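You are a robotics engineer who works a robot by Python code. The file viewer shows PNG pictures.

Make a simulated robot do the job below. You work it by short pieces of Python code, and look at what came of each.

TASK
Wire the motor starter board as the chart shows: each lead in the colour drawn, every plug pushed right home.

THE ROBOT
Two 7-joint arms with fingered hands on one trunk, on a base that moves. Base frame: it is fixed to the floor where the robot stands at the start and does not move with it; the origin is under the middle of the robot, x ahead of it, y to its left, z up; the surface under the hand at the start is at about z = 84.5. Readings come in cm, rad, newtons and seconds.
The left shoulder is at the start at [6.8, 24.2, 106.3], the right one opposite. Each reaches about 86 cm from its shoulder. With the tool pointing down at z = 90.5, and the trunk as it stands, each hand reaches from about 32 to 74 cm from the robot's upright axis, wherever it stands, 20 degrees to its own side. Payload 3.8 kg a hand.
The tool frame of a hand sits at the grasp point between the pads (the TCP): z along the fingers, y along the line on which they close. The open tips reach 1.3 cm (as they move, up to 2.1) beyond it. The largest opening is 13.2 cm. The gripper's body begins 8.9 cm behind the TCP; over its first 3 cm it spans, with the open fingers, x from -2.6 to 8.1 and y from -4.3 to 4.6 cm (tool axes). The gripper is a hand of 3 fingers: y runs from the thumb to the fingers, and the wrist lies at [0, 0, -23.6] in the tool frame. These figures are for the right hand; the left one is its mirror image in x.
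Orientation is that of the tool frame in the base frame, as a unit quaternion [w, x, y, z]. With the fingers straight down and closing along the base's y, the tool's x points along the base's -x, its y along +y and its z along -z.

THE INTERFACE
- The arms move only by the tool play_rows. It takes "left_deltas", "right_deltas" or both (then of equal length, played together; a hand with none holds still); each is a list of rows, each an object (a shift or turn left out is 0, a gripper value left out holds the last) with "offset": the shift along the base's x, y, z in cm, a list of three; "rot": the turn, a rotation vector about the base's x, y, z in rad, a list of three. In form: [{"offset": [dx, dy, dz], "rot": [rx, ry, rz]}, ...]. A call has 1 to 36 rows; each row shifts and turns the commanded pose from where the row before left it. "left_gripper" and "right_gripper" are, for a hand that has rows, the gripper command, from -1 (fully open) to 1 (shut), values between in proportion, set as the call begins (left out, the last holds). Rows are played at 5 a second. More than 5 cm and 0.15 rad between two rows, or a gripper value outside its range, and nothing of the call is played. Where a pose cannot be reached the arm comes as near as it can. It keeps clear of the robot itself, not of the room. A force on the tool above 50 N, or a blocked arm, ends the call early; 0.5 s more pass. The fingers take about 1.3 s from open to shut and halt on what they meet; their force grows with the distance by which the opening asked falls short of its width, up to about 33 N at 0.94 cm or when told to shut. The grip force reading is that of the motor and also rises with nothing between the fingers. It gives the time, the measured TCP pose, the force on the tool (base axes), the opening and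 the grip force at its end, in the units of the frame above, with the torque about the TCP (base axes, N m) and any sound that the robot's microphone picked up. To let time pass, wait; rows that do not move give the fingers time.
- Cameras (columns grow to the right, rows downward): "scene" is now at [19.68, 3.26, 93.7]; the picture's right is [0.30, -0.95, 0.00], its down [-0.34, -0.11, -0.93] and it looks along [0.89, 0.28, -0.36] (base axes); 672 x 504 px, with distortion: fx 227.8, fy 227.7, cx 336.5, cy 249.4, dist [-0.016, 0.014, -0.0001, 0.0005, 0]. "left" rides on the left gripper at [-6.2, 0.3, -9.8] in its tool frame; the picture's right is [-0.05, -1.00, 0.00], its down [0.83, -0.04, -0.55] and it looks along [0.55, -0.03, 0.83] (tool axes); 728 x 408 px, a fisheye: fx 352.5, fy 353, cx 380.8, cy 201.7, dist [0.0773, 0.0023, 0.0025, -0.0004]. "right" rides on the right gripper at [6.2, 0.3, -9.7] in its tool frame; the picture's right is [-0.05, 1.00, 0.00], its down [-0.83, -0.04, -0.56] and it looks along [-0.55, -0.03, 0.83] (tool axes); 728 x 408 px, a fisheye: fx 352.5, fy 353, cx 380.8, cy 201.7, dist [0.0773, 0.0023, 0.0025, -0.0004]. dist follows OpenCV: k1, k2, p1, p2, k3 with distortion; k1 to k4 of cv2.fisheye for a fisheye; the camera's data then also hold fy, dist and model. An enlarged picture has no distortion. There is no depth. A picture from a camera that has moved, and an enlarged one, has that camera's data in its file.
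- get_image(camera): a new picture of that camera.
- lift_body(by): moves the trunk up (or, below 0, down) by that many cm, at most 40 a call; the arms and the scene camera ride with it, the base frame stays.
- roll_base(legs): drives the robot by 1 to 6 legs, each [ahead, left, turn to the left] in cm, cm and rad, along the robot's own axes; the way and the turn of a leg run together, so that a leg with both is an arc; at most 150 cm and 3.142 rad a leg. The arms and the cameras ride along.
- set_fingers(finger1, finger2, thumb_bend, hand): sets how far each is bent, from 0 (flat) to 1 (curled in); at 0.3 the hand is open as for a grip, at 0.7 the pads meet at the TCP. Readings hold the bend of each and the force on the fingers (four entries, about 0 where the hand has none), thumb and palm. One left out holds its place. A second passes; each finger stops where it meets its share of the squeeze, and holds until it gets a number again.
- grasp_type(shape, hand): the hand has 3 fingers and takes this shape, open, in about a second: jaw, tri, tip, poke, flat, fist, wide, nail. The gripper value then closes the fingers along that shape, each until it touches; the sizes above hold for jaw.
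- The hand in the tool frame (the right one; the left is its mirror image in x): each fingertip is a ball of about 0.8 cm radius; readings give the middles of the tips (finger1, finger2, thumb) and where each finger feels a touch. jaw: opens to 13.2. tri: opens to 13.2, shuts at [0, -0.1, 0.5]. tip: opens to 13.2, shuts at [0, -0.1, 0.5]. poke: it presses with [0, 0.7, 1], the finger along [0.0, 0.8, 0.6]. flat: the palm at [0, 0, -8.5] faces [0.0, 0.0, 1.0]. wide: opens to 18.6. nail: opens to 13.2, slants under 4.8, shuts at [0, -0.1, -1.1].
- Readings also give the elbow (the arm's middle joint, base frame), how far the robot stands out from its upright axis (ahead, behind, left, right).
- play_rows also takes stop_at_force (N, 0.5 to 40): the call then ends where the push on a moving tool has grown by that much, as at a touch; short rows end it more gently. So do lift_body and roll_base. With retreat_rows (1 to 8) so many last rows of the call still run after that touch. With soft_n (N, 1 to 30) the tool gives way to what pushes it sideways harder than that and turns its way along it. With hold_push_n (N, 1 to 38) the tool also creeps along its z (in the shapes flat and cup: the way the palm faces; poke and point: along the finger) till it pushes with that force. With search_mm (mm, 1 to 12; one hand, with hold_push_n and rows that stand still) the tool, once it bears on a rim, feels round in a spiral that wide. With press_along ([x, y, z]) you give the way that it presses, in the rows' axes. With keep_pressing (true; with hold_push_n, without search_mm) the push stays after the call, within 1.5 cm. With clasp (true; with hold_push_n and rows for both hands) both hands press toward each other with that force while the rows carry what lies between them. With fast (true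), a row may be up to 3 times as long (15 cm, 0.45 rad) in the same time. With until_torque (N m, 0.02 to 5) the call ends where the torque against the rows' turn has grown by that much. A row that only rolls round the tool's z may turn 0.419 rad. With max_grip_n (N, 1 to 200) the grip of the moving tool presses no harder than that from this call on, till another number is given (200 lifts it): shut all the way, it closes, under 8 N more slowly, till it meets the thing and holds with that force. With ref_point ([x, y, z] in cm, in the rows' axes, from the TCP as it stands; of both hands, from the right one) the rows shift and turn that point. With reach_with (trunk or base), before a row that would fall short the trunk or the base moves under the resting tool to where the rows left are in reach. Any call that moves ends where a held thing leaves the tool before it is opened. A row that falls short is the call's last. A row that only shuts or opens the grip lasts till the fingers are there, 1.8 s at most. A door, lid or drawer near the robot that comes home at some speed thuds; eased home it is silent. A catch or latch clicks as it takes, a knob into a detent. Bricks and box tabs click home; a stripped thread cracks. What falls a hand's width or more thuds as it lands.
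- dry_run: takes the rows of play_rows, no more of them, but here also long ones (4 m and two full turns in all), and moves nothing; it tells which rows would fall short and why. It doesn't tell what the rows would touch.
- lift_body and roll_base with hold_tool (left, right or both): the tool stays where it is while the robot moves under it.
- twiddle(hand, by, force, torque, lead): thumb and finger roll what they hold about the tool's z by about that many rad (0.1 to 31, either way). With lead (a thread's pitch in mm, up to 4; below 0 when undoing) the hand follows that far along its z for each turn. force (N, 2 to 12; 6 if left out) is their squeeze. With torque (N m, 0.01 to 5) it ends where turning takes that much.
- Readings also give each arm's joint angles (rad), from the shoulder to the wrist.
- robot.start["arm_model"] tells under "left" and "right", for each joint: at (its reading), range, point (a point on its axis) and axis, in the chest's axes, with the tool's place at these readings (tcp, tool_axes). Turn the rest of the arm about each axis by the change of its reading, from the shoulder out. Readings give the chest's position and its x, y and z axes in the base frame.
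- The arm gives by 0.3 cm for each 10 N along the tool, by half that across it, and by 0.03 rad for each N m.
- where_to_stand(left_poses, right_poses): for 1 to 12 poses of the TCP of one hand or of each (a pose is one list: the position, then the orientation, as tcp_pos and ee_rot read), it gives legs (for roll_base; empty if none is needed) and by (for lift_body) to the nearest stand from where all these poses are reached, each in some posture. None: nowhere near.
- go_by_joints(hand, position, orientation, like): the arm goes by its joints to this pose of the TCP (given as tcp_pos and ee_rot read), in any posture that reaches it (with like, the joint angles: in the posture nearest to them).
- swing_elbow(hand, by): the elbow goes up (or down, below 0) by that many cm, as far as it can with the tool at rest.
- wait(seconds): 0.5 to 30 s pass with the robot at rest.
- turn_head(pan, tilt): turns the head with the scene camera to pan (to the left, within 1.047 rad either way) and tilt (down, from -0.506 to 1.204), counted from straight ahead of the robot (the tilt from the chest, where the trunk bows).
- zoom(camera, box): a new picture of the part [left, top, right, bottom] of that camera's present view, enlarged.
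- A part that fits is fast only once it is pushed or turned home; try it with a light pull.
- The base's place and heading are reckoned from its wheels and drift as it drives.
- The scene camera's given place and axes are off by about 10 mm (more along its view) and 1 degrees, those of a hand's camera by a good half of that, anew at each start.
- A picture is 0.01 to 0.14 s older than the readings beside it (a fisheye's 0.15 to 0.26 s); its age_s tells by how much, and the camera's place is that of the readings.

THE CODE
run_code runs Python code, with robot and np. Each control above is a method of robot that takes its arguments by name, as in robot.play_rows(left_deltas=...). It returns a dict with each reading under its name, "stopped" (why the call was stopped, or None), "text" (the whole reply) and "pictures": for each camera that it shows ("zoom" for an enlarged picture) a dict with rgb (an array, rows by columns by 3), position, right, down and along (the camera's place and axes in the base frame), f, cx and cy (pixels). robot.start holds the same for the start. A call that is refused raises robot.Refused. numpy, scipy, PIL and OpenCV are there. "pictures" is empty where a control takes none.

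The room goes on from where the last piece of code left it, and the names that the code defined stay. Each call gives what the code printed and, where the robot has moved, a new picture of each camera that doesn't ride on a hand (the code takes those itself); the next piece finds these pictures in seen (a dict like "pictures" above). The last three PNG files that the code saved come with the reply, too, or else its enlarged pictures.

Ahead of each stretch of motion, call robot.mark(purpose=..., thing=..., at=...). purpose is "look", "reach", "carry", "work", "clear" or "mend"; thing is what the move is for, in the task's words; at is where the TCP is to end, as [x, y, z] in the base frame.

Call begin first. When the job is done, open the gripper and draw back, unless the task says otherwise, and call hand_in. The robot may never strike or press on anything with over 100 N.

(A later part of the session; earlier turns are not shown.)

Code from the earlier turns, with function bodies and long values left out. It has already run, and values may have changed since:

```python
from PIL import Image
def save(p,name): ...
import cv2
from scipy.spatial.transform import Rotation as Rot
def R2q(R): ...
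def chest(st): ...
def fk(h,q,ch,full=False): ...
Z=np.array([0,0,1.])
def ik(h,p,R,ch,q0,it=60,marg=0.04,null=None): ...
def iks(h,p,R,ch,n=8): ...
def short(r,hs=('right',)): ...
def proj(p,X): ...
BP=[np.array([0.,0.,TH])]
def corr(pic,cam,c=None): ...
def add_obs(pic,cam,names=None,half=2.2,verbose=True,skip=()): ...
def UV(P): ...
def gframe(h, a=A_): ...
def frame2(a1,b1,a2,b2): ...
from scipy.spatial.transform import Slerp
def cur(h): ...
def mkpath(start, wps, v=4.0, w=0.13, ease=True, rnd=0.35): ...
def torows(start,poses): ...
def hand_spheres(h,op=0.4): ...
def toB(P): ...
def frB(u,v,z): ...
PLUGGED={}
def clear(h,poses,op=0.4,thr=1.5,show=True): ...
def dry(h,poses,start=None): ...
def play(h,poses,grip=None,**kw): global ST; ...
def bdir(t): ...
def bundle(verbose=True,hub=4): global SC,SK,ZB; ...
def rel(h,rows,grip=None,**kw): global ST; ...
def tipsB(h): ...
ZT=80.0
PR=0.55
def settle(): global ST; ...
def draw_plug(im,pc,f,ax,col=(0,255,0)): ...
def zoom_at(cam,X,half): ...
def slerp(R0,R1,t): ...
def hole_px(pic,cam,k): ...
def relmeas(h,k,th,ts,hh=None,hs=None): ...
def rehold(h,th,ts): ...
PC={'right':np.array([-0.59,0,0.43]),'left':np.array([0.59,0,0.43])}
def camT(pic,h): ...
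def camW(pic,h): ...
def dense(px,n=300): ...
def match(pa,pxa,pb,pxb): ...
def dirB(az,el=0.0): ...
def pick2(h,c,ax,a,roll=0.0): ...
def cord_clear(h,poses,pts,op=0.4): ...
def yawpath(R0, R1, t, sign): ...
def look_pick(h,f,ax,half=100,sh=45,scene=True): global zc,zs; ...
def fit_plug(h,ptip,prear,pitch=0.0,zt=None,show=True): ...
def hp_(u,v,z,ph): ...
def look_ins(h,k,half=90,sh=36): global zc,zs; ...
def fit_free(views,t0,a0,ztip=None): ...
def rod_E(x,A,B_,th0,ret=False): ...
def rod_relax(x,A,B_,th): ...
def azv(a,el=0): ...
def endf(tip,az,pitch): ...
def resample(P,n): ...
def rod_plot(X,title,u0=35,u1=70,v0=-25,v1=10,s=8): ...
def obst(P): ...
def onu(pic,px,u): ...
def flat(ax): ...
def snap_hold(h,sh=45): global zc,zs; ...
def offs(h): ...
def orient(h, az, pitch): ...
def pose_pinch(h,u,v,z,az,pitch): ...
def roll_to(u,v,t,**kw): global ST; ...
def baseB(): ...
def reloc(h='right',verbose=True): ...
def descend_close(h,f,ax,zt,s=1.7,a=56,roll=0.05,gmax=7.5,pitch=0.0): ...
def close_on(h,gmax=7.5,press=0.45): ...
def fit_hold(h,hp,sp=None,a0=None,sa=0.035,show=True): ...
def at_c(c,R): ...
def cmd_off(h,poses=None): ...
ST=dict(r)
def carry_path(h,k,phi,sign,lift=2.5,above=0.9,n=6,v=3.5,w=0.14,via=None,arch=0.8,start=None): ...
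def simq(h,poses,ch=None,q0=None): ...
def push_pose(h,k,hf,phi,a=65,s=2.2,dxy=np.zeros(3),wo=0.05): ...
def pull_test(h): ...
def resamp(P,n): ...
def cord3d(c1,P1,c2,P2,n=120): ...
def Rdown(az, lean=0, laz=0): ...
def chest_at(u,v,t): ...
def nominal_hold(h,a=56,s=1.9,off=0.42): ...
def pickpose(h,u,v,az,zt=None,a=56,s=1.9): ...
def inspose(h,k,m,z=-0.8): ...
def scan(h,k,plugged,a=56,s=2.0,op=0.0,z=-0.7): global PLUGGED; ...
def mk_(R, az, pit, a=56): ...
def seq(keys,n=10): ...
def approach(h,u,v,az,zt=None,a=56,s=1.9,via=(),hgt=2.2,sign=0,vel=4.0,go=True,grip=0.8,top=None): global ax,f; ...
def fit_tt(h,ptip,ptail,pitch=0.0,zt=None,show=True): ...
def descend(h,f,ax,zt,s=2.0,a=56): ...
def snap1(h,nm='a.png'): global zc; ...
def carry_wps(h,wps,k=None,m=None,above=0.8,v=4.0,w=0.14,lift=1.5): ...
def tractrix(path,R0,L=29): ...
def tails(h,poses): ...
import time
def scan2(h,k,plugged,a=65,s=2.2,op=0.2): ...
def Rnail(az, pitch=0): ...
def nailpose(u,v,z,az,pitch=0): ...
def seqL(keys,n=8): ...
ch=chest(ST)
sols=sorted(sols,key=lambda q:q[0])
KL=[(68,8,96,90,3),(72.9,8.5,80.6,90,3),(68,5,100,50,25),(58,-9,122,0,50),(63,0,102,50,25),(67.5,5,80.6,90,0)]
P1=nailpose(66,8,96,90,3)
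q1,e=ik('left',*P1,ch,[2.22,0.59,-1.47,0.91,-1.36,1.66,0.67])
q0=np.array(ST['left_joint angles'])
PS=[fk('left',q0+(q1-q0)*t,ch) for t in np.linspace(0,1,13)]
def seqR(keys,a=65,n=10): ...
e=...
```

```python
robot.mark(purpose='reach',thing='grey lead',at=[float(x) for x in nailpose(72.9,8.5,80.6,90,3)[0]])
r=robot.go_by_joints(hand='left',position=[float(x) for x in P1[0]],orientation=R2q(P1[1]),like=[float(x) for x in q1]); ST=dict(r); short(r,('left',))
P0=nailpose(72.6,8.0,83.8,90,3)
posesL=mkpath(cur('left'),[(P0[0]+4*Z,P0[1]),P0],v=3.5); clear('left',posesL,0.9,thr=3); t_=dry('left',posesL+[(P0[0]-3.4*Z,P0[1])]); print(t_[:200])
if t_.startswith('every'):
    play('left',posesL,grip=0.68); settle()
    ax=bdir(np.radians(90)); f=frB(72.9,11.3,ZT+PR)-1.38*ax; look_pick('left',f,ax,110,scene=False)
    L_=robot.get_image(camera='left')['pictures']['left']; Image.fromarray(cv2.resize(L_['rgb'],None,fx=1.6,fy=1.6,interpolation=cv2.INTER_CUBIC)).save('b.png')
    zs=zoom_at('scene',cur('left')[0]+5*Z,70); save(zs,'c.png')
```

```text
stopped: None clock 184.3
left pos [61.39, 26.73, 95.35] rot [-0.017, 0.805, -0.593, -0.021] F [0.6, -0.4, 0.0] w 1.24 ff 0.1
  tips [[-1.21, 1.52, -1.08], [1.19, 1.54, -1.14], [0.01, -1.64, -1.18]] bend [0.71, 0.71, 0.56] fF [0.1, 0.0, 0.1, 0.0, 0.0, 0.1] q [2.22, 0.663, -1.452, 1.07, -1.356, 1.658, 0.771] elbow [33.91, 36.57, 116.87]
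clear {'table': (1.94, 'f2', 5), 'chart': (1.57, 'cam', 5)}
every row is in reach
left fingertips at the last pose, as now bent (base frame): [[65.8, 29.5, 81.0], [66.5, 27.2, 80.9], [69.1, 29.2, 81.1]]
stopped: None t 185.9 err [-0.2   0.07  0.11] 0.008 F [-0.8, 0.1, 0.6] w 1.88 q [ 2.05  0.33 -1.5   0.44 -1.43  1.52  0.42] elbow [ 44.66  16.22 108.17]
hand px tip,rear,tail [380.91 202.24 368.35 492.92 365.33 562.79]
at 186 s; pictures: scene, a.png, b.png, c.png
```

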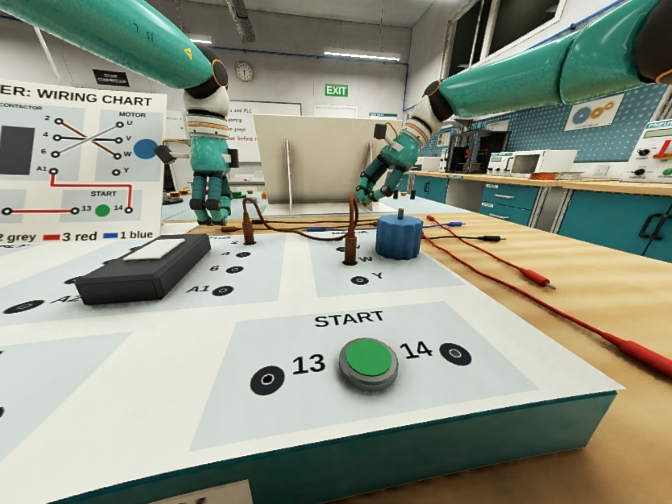

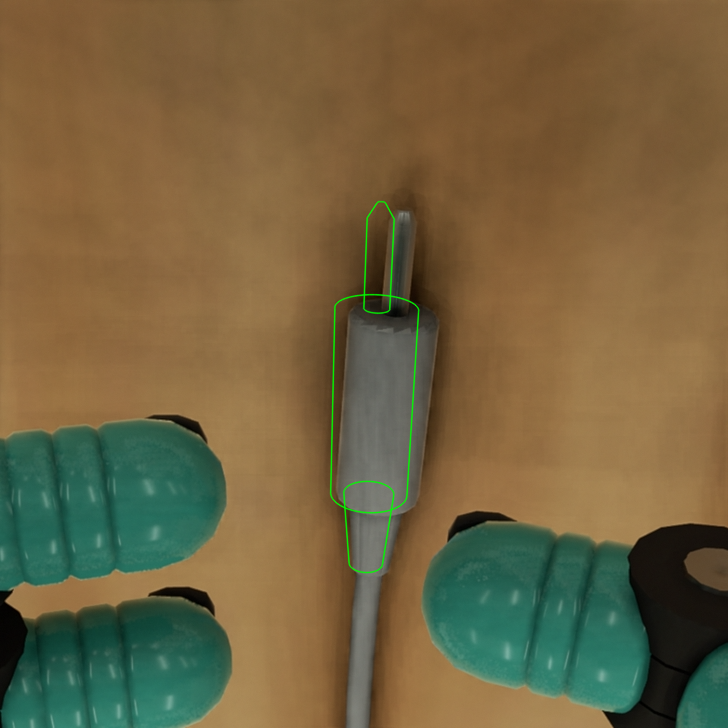

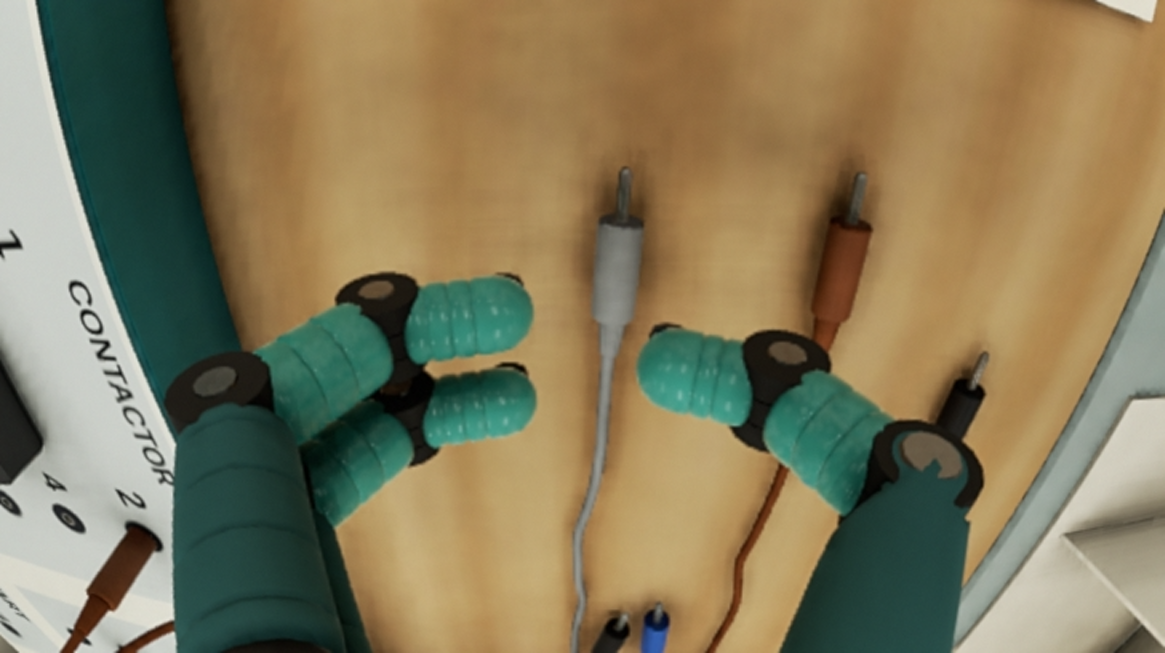

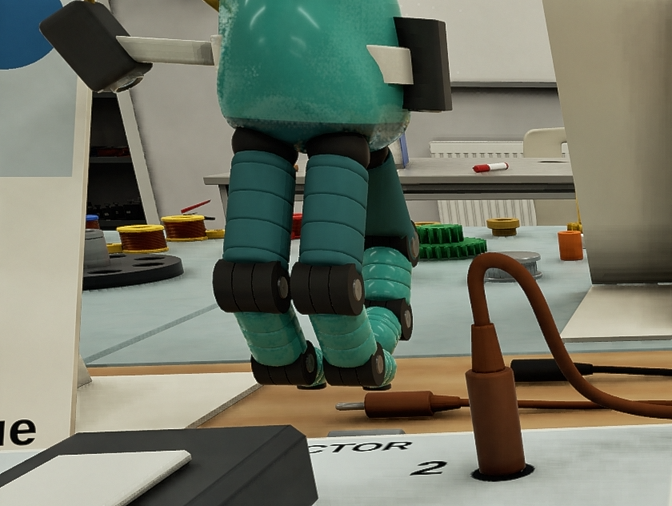

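```python
f,ax=fit_tt('left',(404,208),(368,570))
def nail_pick(f,ax,zt,pit=2,s=1.42,gmax=6):
    h='left'; c=toB(f-s*ax)[0]; az=np.degrees(np.arctan2(ax[1],ax[0])-BP[-1][2]); P=nailpose(c[0],c[1],zt+0.55,az,pit); p,R=cur(h)
    poses=mkpath((p,R),[(P[0]+1.5*Z,P[1]),(P[0]+0.4*Z,P[1])],v=1.2,ease=False); clear(h,poses,0.7); t_=dry(h,poses+[(P[0]-0.5*Z,P[1])]); print(t_.split('\n')[0][:200])
    if not t_.startswith('every'): return None
    play(h,poses); r=rel(h,[np.zeros(3)]*3,hold_push_n=3); print(tipsB(h)[:,2]-zt,r.get(h+'_touch'))
    return P
P=nail_pick(f,ax,ZT); settle(); look_pick('left',f,ax,110,scene=False)
```

```text
len 5.43 (5.36) front [73.13  9.82 80.55] az 87.4
clear {'table': (-0.89, 'f2', 2), 'chart': (0.59, 'cam', 2)}
left hand would fall short: row 4 (row 4: the arm is stretched; short by 0.9 cm and 0.0 rad; the last pose is in reach with the trunk moved by -5.0 cm; with reach_with the robot looks for a place from
hand px tip,rear,tail [385.96 204.24 357.36 492.14 350.48 561.42]
at 187 s; pictures: scene, a.png
```

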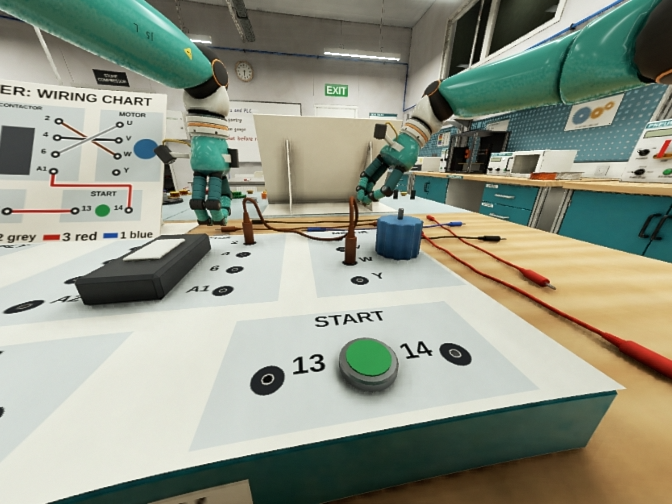

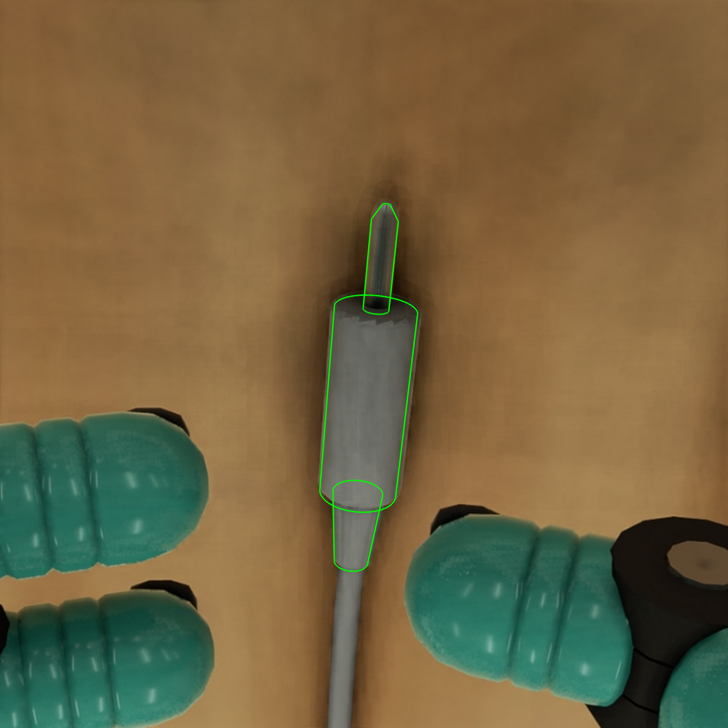

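```python
roll_to(8,-5,-0.02,hold_tool='both'); settle(); print(toB(cur('left')[0]),toB(cur('right')[0]),ST['left_joint angles'],ST['right_joint angles'])
Ss=robot.get_image(camera='scene')['pictures']['scene']; add_obs(Ss,'scene',skip=PLUGGED); bundle(False)
look_pick('left',f,ax,110,scene=False)
```

```text
roll None 188.8 baseB [ 7.56 -5.19 -0.02]
[[72.26  8.25 83.35]] [[ 77.14 -21.5   86.82]] [2.0, 0.77, -1.508, 1.072, -1.447, 1.47, 0.742] [1.766, 0.813, -1.019, 0.744, 1.955, -1.382, -0.106]
scene {'14': [-0.02, -0.01], 'Y': [-0.05, -0.01], 'A1': [-0.05, -0.02], '6': [-0.05, -0.01], '4': [-0.05, -0.01], '13': [-0.03, -0.02]}
hand px tip,rear,tail [391.36 218.45 361.71 503.96 354.58 572.68]
at 189 s; pictures: scene, a.png
```

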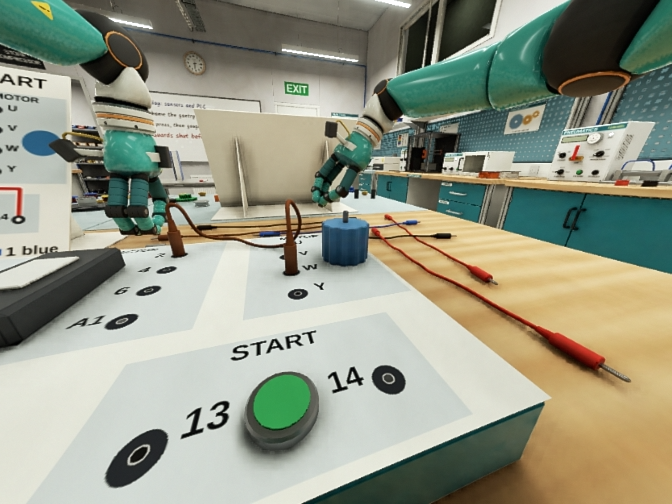

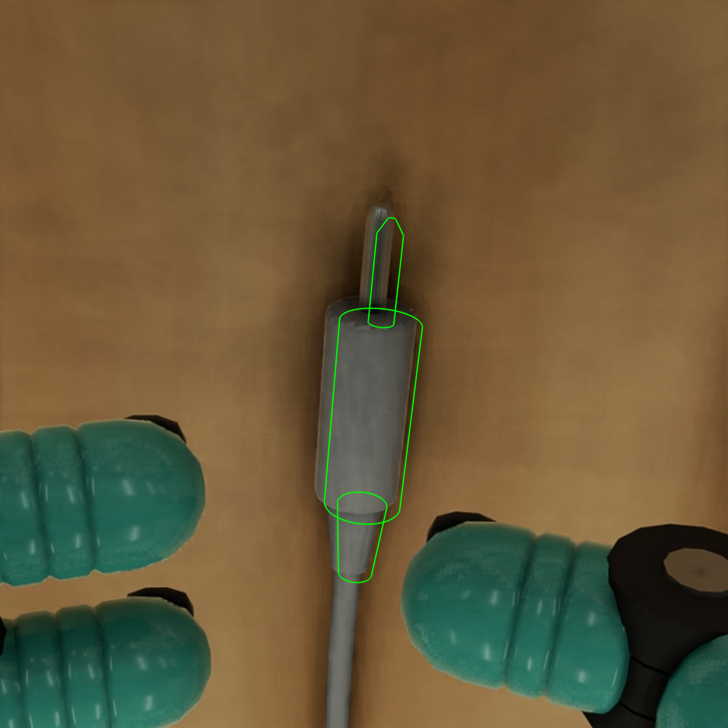

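```python
f,ax=fit_tt('left',(379,205),(346,567))
robot.mark(purpose='reach',thing='grey lead',at=[float(x) for x in f-1.4*ax-0.6*Z])
P=nail_pick(f,ax,ZT); look_pick('left',f,ax,110,scene=False); print(ST['left_fingertips'])
```

```text
len 5.42 (5.36) front [73.03  9.91 80.55] az 87.7
clear {'table': (-0.89, 'f2', 2), 'chart': (0.5, 'cam', 2)}
every row is in reach
stopped: None t 190.3 err [ 0.02  0.1  -0.27] 0.006 F [0.4, -0.6, -0.2] w 1.88 q [ 1.95  0.74 -1.51  1.01 -1.46  1.42  0.67] elbow [ 49.45  23.64 108.54]
stopped: None t 191.2 posB [73.03  8.54 80.02] F [-0.2, 0.9, 0.3] w 1.88 ff 0.1 fF [0.0, 0.0, 0.0, 0.0, 0.0, 0.1]
[1.28 1.09 1.23] None
hand px tip,rear,tail [386.66 150.49 379.45 483.51 377.79 559.92]
[[-1.17, 1.8, -1.22], [1.24, 1.82, -1.12], [0.01, -1.87, -1.21]]
at 191 s; pictures: scene, a.png
```

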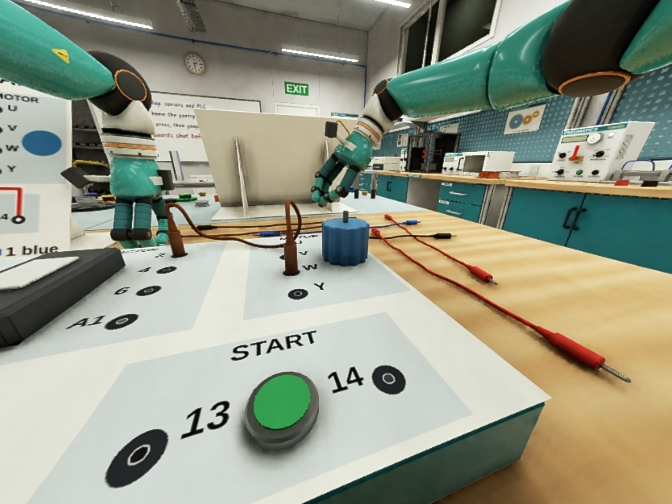

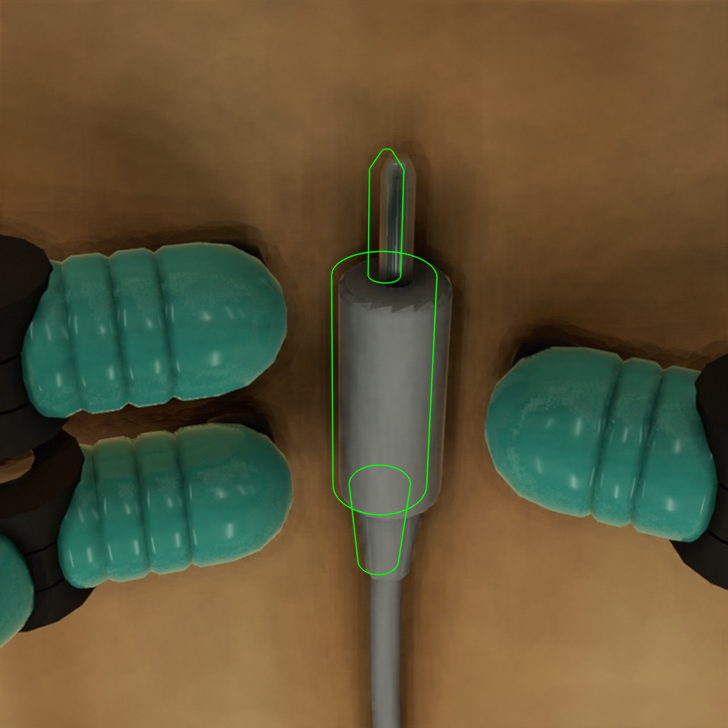

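```python
r=rel('left',[np.zeros(3)]*3,hold_push_n=3); print(tipsB('left')[:,2]-ZT,r.get('left_touch'))
r=rel('left',[np.zeros(3)],grip=1.0,max_grip_n=6,hold_push_n=3); print(tipsB('left')[:,2]-ZT,r.get('left_touch'),r['left_fingertips']); snap1('left')
```

```text
stopped: None t 192.1 posB [73.13  8.59 79.72] F [-1.1, 0.6, 4.0] w 1.98 ff 0.1 fF [0.0, 2.1, 0.2, 0.0, 1.6, 0.0]
[0.98 0.79 0.93] [None, [1.52, 1.31, -0.29], [0.5, -1.43, -0.27]]
stopped: None t 192.8 posB [73.11  8.56 79.71] F [-0.5, 0.6, 3.4] w 1.07 ff 1.1 fF [1.3, 3.4, 0.1, 0.0, 2.7, 0.0]
[0.74 0.78 0.88] [[-1.15, 0.53, -0.91], [1.29, 1.1, -0.48], [0.02, -0.94, -0.6]] [[-1.21, 1.21, -0.98], [1.17, 1.23, -1.11], [0.05, -1.39, -1.17]]
at 193 s; pictures: scene, a.png
```

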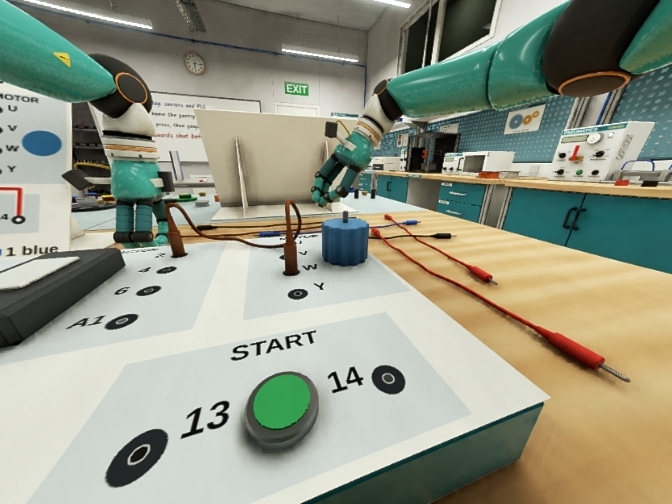

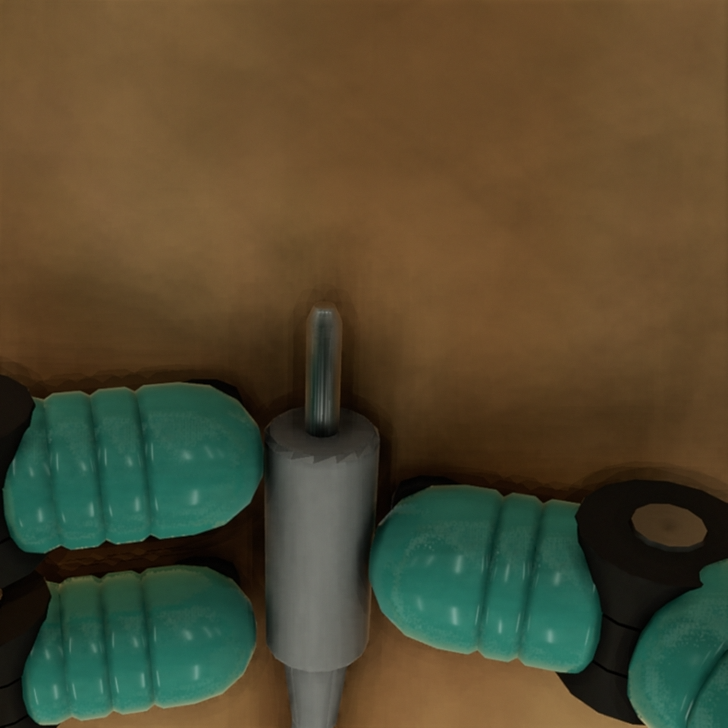

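```python
def fitlen(start,poses,n):
    K=[start]+poses; T=np.linspace(0,1,len(K)); sl=Slerp(T,Rot.from_matrix([k[1] for k in K])); Pk_=np.array([k[0] for k in K])
    return [(np.array([np.interp(t,T,Pk_[:,j]) for j in range(3)]),sl(t).as_matrix()) for t in np.linspace(0,1,n+1)[1:]]
def both(L,Rr,pad=None):
    n=max(len(L),len(Rr))
    L=(L+[L[-1]]*(n-len(L))) if pad=='left' else fitlen(cur('left'),L,n); Rr=(Rr+[Rr[-1]]*(n-len(Rr))) if pad=='right' else fitlen(cur('right'),Rr,n); return L,Rr
def dry2(L,Rr):
    idx=np.unique(np.round(np.linspace(0,len(L)-1,min(36,len(L)))).astype(int))
    t=robot.dry_run(left_deltas=torows(cur('left'),[L[i] for i in idx]),right_deltas=torows(cur('right'),[Rr[i] for i in idx]))['text']; t=' | '.join(l[:220] for l in t.split('\n') if 'fingertips' not in l); print(t); return t.startswith('every')
def play2(L,Rr,lg=None,rg=None,**kw):
    global ST
    a=torows(cur('left'),L); b=torows(cur('right'),Rr)
    for i in range(0,len(a),36):
        k=dict(left_deltas=a[i:i+36],right_deltas=b[i:i+36])
        if i==0 and lg is not None: k['left_gripper']=lg
        if i==0 and rg is not None: k['right_gripper']=rg
        r=robot.play_rows(**k,**kw); ST=dict(r)
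        if r['stopped']: break
    print('stopped:',r['stopped'],'t',r['clock'])
    for hh,P in (('left',L),('right',Rr)): print(' ',hh,'err',np.round(cur(hh)[0]-P[-1][0],2),'w',r[hh+'_gripper_width'],'fF',r[hh+'_finger forces'],'q',np.round(r[hh+'_joint angles'],2))
    return r
def hands_gap(L,Rr,opL=0.0,opR=0.3):
    CL,rL,nL=hand_spheres('left',opL); CR,rR,nR=hand_spheres('right',opR); CL=CL.copy(); CL[CL[:,2]>-2,2]-=1.0*(ST['left_shape']=='nail'); best=(99,)
    for i,((p,R),(q,Q)) in enumerate(zip(L,Rr)):
        D=np.linalg.norm((p+CL@R.T)[:,None]-(q+CR@Q.T)[None],axis=2)-rL[:,None]-rR[None]; a,b=np.unravel_index(D.argmin(),D.shape)
        if D[a,b]<best[0]: best=(round(float(D[a,b]),1),nL[a],nR[b],i)
    print('hands gap',best)
def rpose(u,v,z,m,pit,a=65): R=mk_(None,m,pit,a); return frB(u,v,z)-R@PC['right'],R
def keypath(fn,start,keys,v=4.2,w=0.14,rnd=0.45,pre=(),k0=None):
    out=[]; K=([np.array(k0,float)] if k0 is not None else [])+[np.array(k,float) for k in keys]
    if k0 is None: out.append(fn(*K[0]))
    for a,b in zip(K[:-1],K[1:]):
        n=max(1,int(np.ceil(max(abs(b[3]-a[3]),abs(b[4]-a[4]))/40)))
        for t in np.linspace(0,1,n+1)[1:]: out.append(fn(*(a+(b-a)*t)))
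    pre=list(pre); return pre+mkpath(pre[-1] if pre else start,out,v=v,w=w,rnd=rnd)
p,R=cur('left'); pre=[(p,R),(p+0.8*Z,R),(p+1.6*Z,R),(p+2.8*Z,R)]
L=keypath(nailpose,None,[(71.5,6,92,78,12),(69.5,0,108,45,35),(67.5,-6,121,15,50),(61.5,-11.5,124,0,55)],v=3.2,pre=pre)
Rr=keypath(rpose,cur('right'),[(74,-23,92,100,45),(64,-23,96,200,80),(59,-18.5,92.5,270,90)])
L,Rr=both(L,Rr); print(len(L)); clear('left',L,0,thr=2); clear('right',Rr,0.3); hands_gap(L,Rr); dry2(L,Rr); ch=chest(ST); print(simq('left',L),simq('right',Rr+[rpose(57,-11.5,86.5,275,90)]))
```

```text
27
clear {'table': (-1.53, 'f2', 0), 'chart': (0.48, 'cam', 2)}
clear {}
hands gap (6.4, 'wrist', 'wrist', 14)
every row is in reach
(array([ 2.76,  0.69, -1.42,  1.59, -1.77,  1.61, -0.09]), np.float64(0.02), np.float64(0.21)) (array([ 1.68,  1.04, -1.05,  1.82,  1.74, -1.29, -2.65]), np.float64(0.03), np.float64(0.26))
at 193 s; pictures: scene
```

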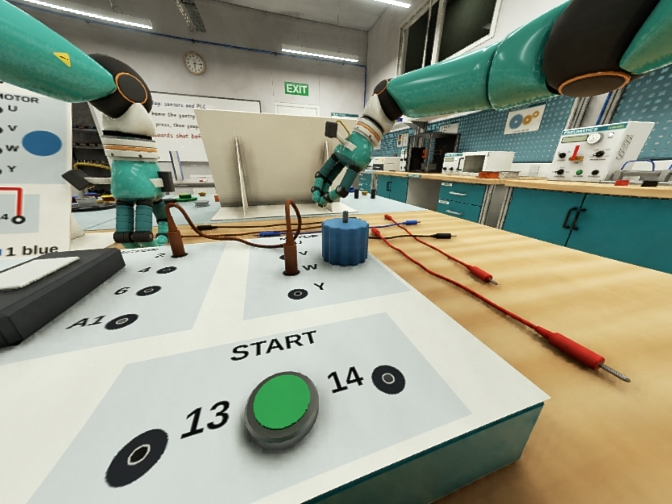

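```python
robot.mark(purpose='carry',thing='grey lead to socket U',at=[float(x) for x in L[-1][0]])
L=[cur('left')]+L; Rr=[cur('right')]+Rr
play2(L,Rr,rg=0.72); settle(); settle()
print(ST['left_fingertips'],ST['left_finger forces'])
snap1('left','c.png'); zc=zoom_at('right',frB(59,-11.5,90),130); save(zc,'a.png'); zs=zoom_at('scene',frB(59,-11.5,90),70); save(zs,'b.png')
```

```text
stopped: None t 199.5
  left err [-0.1   0.17 -0.34] w 0.75 fF [2.2, 1.6, 0.1, 0.0, 3.9, 0.0] q [ 2.75  0.7  -1.41  1.6  -1.78  1.62 -0.08]
  right err [-0.08 -0.15  0.13] w 1.83 fF [0.1, 0.0, 0.1, 0.1, 0.0, 0.1] q [ 1.7   1.21 -0.95  1.78  1.87 -1.4  -2.72]
[[-1.22, 1.12, -1.04], [1.15, 1.15, -1.18], [0.0, -1.37, -1.19]] [2.2, 1.7, 0.0, 0.0, 3.9, 0.0]
at 202 s; pictures: scene, c.png, a.png, b.png
```

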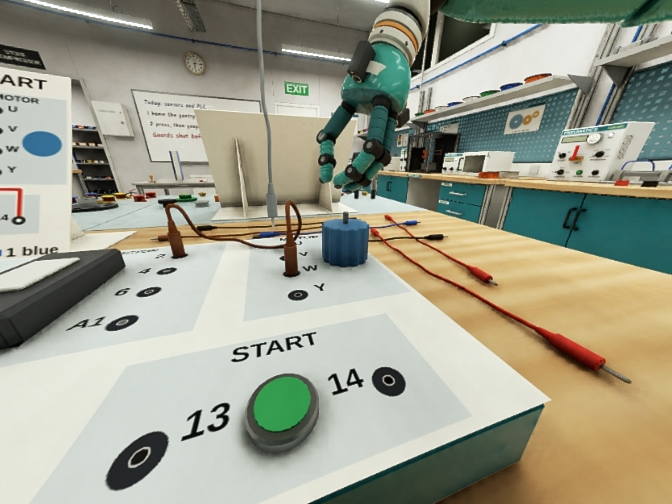

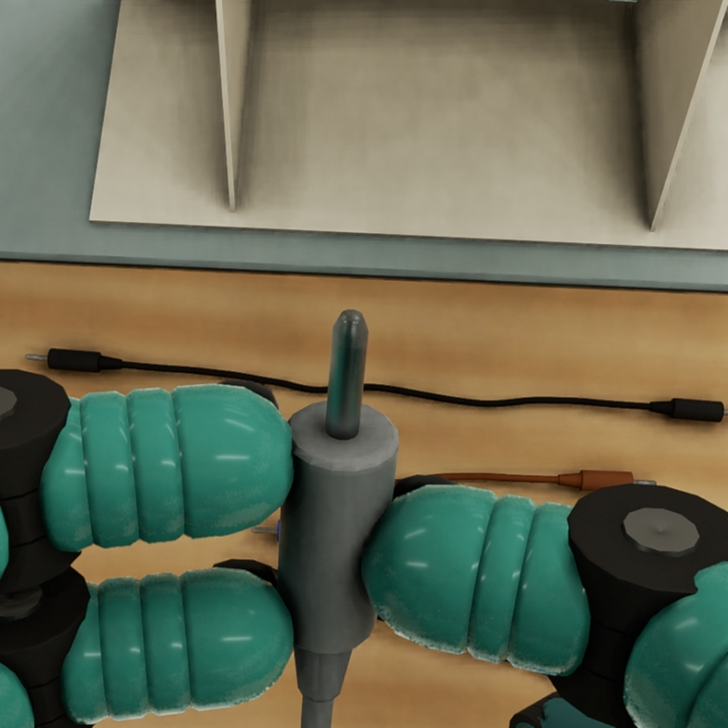

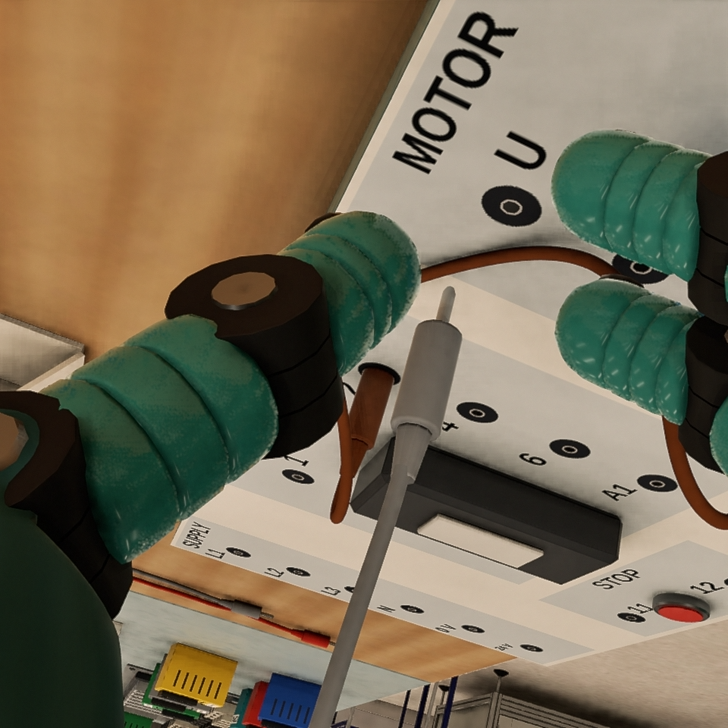

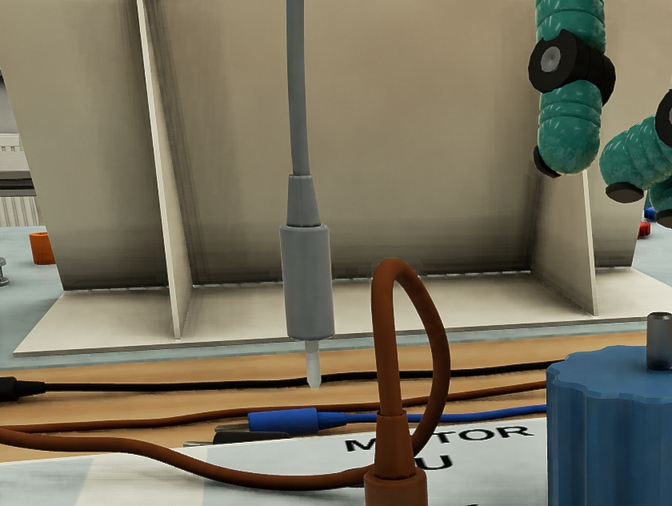

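```python
h='right'
f,ax=fit_free([(camW(zc,h),{'tip':(451,287),'rear':(418,427),'tail':(404,478)},.04),(corr(zs,'scene'),{'tip':(315,388),'front':(311,338),'rear':(305,228),'tail':(301,177)},.04)],frB(59,-11,88),-Z)
zc=zoom_at('right',f+1.5*Z,70); Image.fromarray(draw_plug(zc['rgb'].copy(),camW(zc,h),f,ax)).save('a.png')
zs=zoom_at('scene',f+1.5*Z,45); Image.fromarray(draw_plug(zs['rgb'].copy(),corr(zs,'scene'),f,ax)).save('b.png'); print(ax)
```

```text
tip [ 57.5  -10.46  86.85] az 59.9 pitch 87.9 res [ 0.   1.3 -2.6 -0.  -0.2  1.3 -1.9 -1.1  0.6 -0.5 -1.  -0.8 -1.9 -0.2 -1.7]
[ 0.01  0.04 -1.  ]
at 202 s; pictures: a.png, b.png
```

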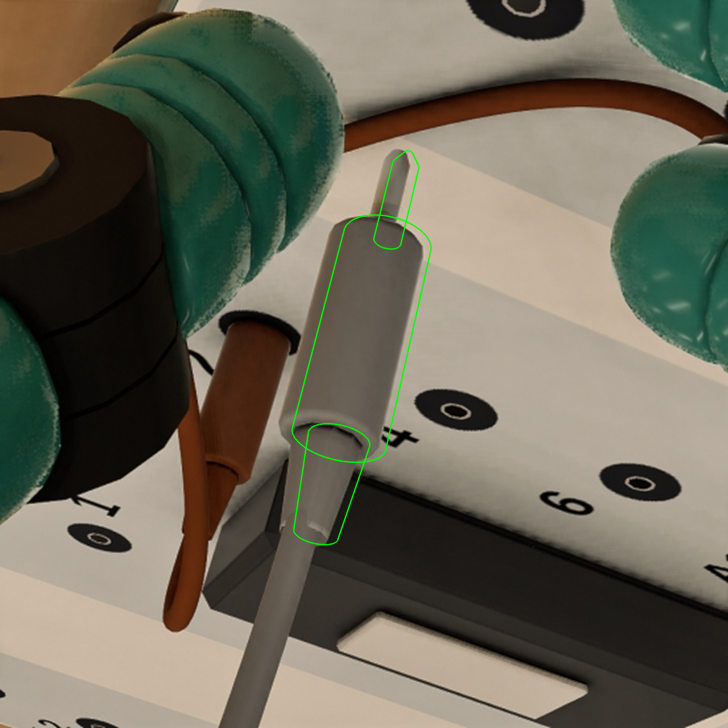

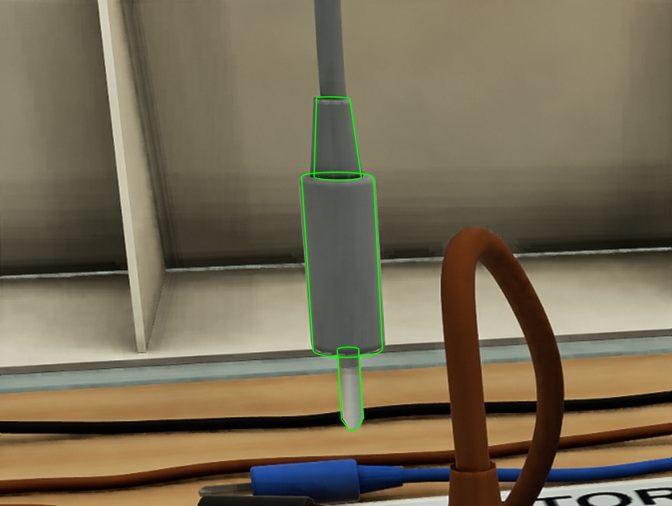

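```python
def air_pose(h,f,ax,m,a=65,s=2.25,wo=0.05):
    p_,n_,w_=gframe(h,np.radians(a)); R=frame2(p_,w_,ax,bdir(np.radians(m))); c=f-s*ax-wo*(R@w_); return c-R@PC[h],R
Pa=air_pose(h,f,ax,274); e=bdir(np.radians(274))
poses=mkpath(cur(h),[(Pa[0]+3*e+0.2*Z,Pa[1]),Pa],v=2.2); clear(h,poses,0.55); print(dry(h,poses+[(Pa[0]-4.5*Z,Pa[1])]).split('\n')[0])
robot.mark(purpose='reach',thing='grey lead plug for U',at=[float(x) for x in Pa[0]])
play(h,poses); settle(); look_air=lambda: None
def look2(h,f,ax,half=100,sh=40):
    global zc,zs
    zc=zoom_at(h,f-1.2*ax,half); Image.fromarray(draw_plug(zc['rgb'].copy(),camW(zc,h),f,ax)).save('a.png')
    zs=zoom_at('scene',f-1.2*ax,sh); Image.fromarray(draw_plug(zs['rgb'].copy(),corr(zs,'scene'),f,ax)).save('b.png')
look2(h,f,ax)
```

```text
clear {}
every row is in reach
stopped: None t 203.2 err [ 0.02 -0.02 -0.13] 0.003 F [-0.7, -0.1, -0.2] w 1.83 q [ 1.73  1.04 -1.01  1.82  1.77 -1.31 -2.61] elbow [ 42.86 -47.73 106.8 ]
at 204 s; pictures: scene, a.png, b.png
```

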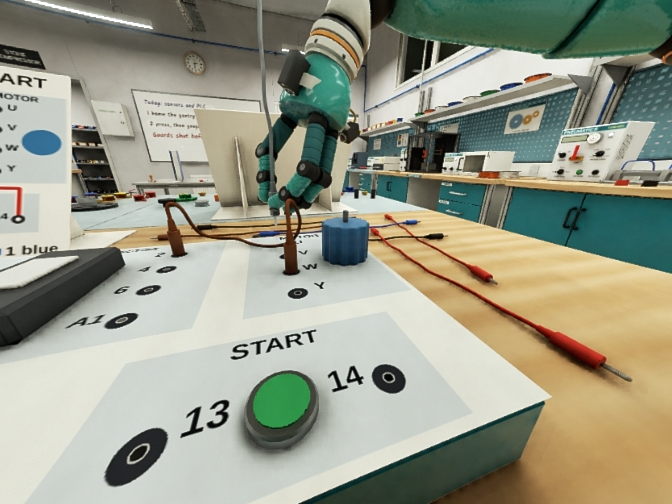

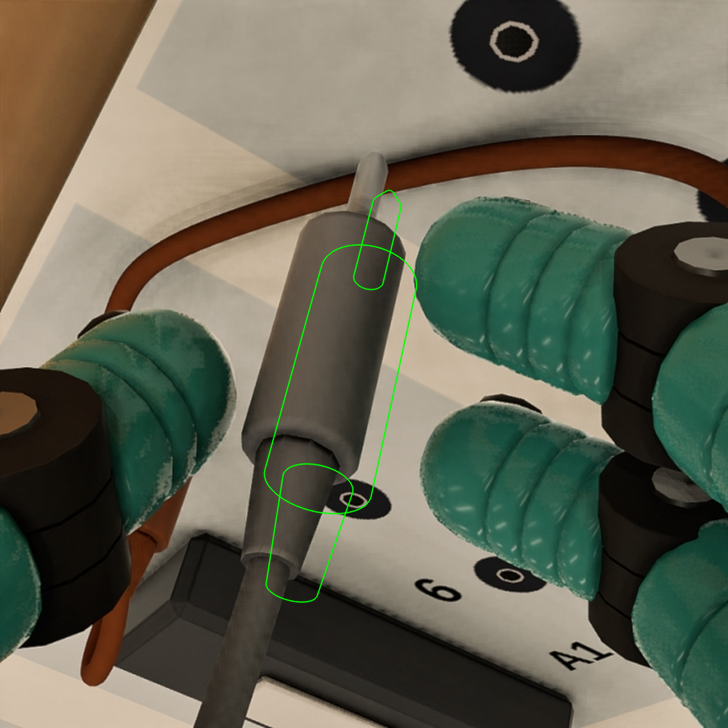

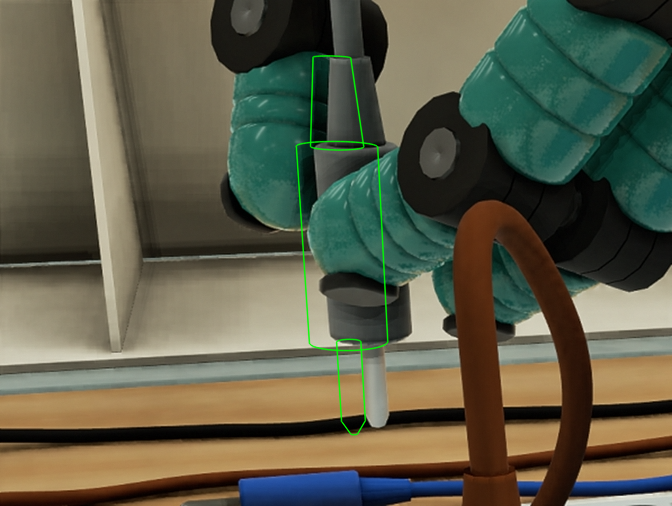

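```python
ims=[]; pic=robot.get_image(camera='scene')['pictures']['scene']; u_,v_=proj(corr(pic,'scene'),f)[0]
for i in range(8):
    r=robot.zoom(camera='scene',box=[int(u_-12),int(v_-6),int(u_+12),int(v_+24)]); ims.append(cv2.resize(r['pictures']['zoom']['rgb'],(160,200))); print(r.get('clock'),end=' '); time.sleep(0.13)
Image.fromarray(np.hstack(ims)).save('a.png')
```

```text
None None None None None None None None
at 204 s; pictures: a.png
```

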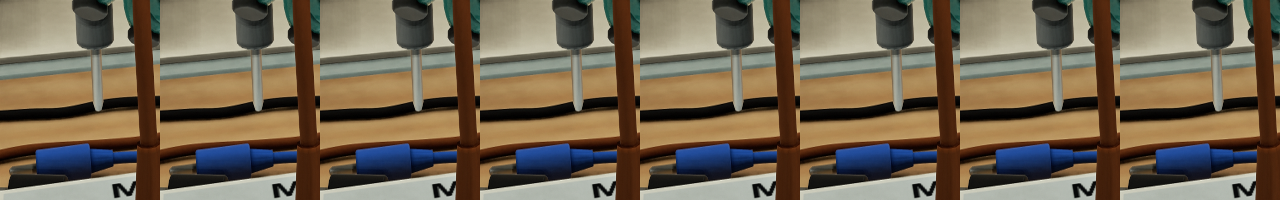

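```python
ims=[]
for i in range(3):
    settle(); look2(h,f,ax); ims.append(np.hstack([cv2.resize(np.array(Image.open('a.png')),(420,420)),cv2.resize(np.array(Image.open('b.png')),(560,420))])); print(ST['clock'])
Image.fromarray(np.vstack(ims)).save('c.png')
```

```text
204.2
204.7
205.2
at 206 s; pictures: scene, a.png, b.png, c.png
```

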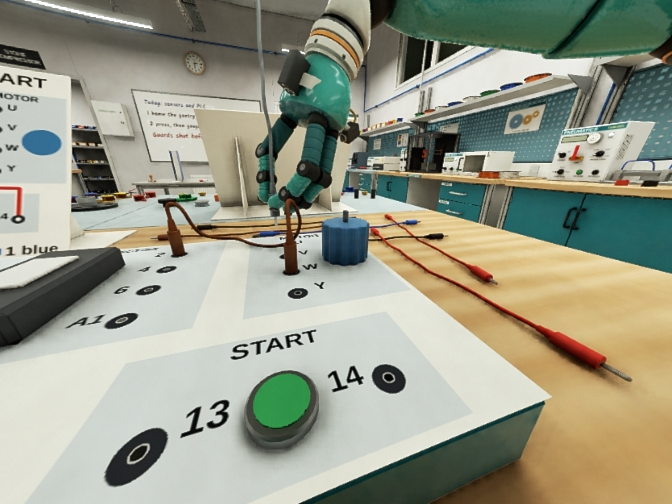

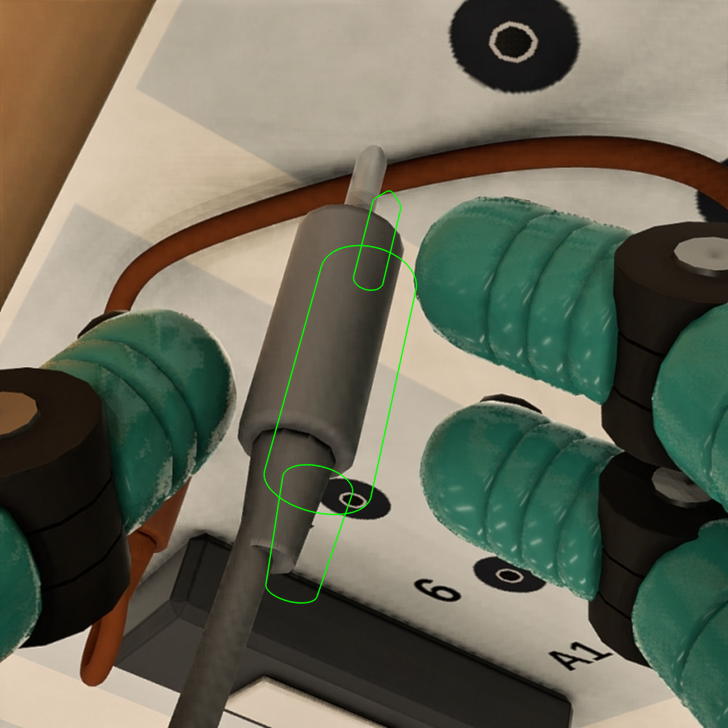

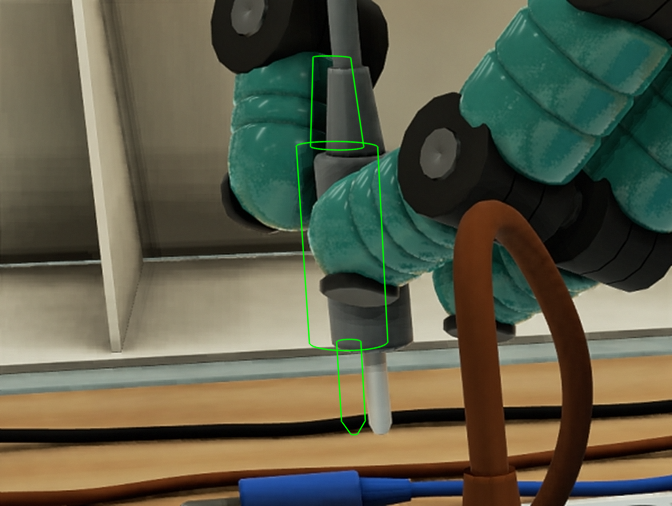

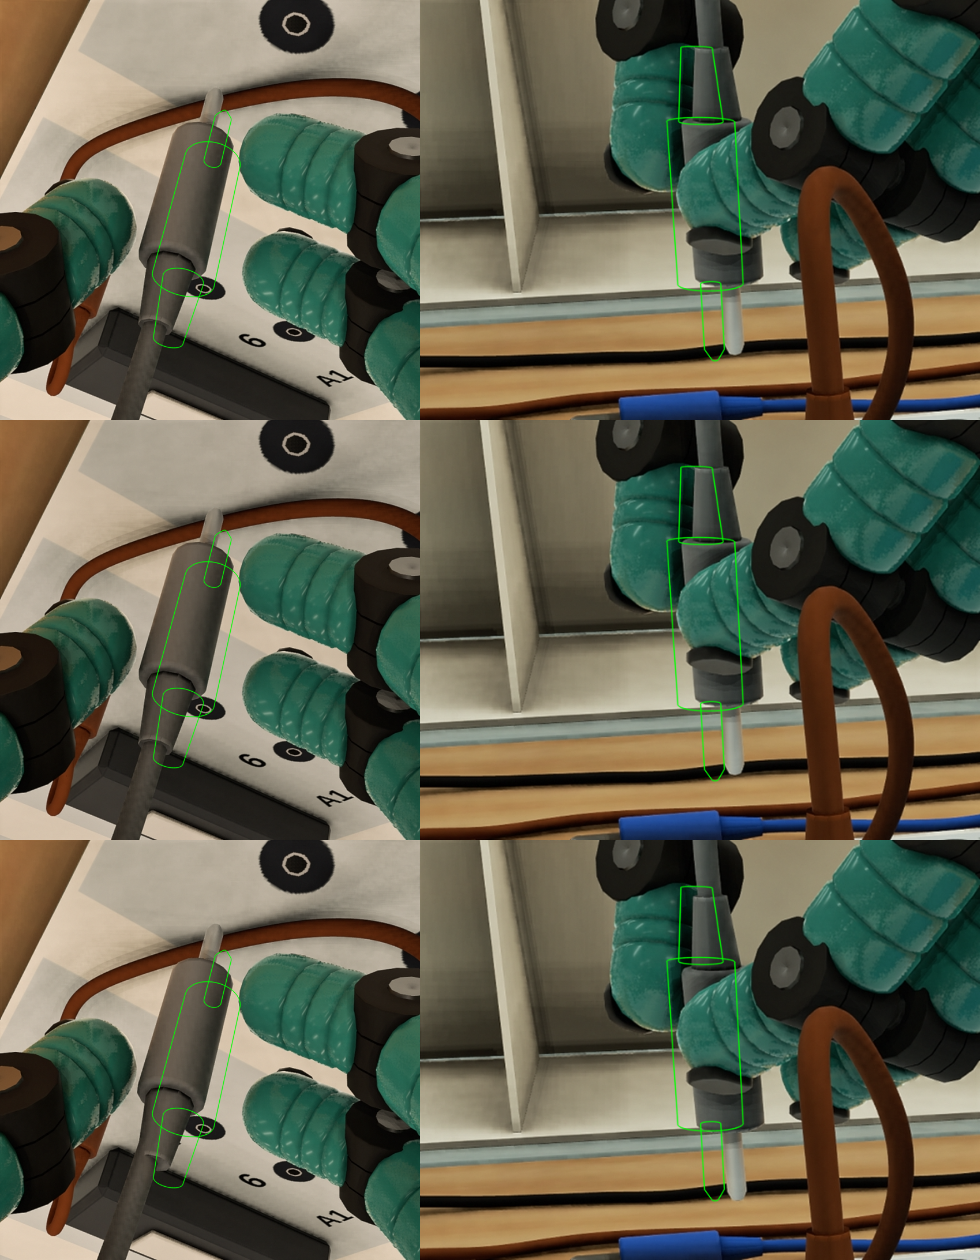

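```python
f,ax=fit_free([(camW(zc,h),{'tip':(374,146),'rear':(297,449),'tail':(270,556)},.04),(corr(zs,'scene'),{'tip':(381,433),'front':(372,347),'tail':(348,70)},.04)],f+1.38*ax,ax)
def in_pinch(h,f,ax,a=65):
    p,R=cur(h); g=np.array(gframe(h,np.radians(a))); print('front in pinch (p,n,w)',g@(R.T@(f-p)-PC[h]),'axis',g@(R.T@ax))
in_pinch(h,f,ax)
Pa=air_pose(h,f,ax,274); p,R=cur(h); print(Pa[0]-p)
r=play(h,[Pa,Pa]); settle(); in_pinch(h,f,ax)
r=rel(h,[np.zeros(3)],grip=1.0,max_grip_n=28); settle(); print(ST['right_fingertips'],ST['right_finger forces'],ST.get('right_touch'),ST['left_finger forces']); look2(h,f,ax)
```

```text
tip [ 57.97 -10.86  86.68] az -8.4 pitch 87.7 res [ 0.   0.2 -0.3  0.5 -0.8  0.4 -0.6 -0.3  0.5 -0.  -0.8 -0.7 -1. ]
front in pinch (p,n,w) [ 2.27 -0.39  0.43] axis [ 1.   -0.02  0.04]
[ 0.43 -0.14  0.  ]
stopped: None t 206.1 err [-0.14 -0.05 -0.08] 0.005 F [-0.4, 0.5, 0.9] w 1.83 q [ 1.75  1.04 -1.02  1.81  1.75 -1.33 -2.6 ] elbow [ 43.17 -47.38 107.52]
front in pinch (p,n,w) [ 2.19 -0.16  0.05] axis [ 1. -0.  0.]
stopped: None t 207.8 posB [ 58.01 -11.43  90.45] F [0.5, 0.3, -0.4] w 0.15 ff 19.6 fF [0.0, 6.2, 0.0, 0.0, 7.1, 0.0]
[[1.19, 0.29, 0.37], [-1.19, 1.39, 0.61], [0.05, -0.4, 0.27]] [0.1, 9.6, 0.1, 0.0, 12.2, 0.1] [None, [-0.68, 1.06, 0.45], [0.13, 0.1, 0.19]] [2.9, 1.6, 0.0, 0.0, 4.8, 0.0]
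at 208 s; pictures: scene, a.png, b.png
```

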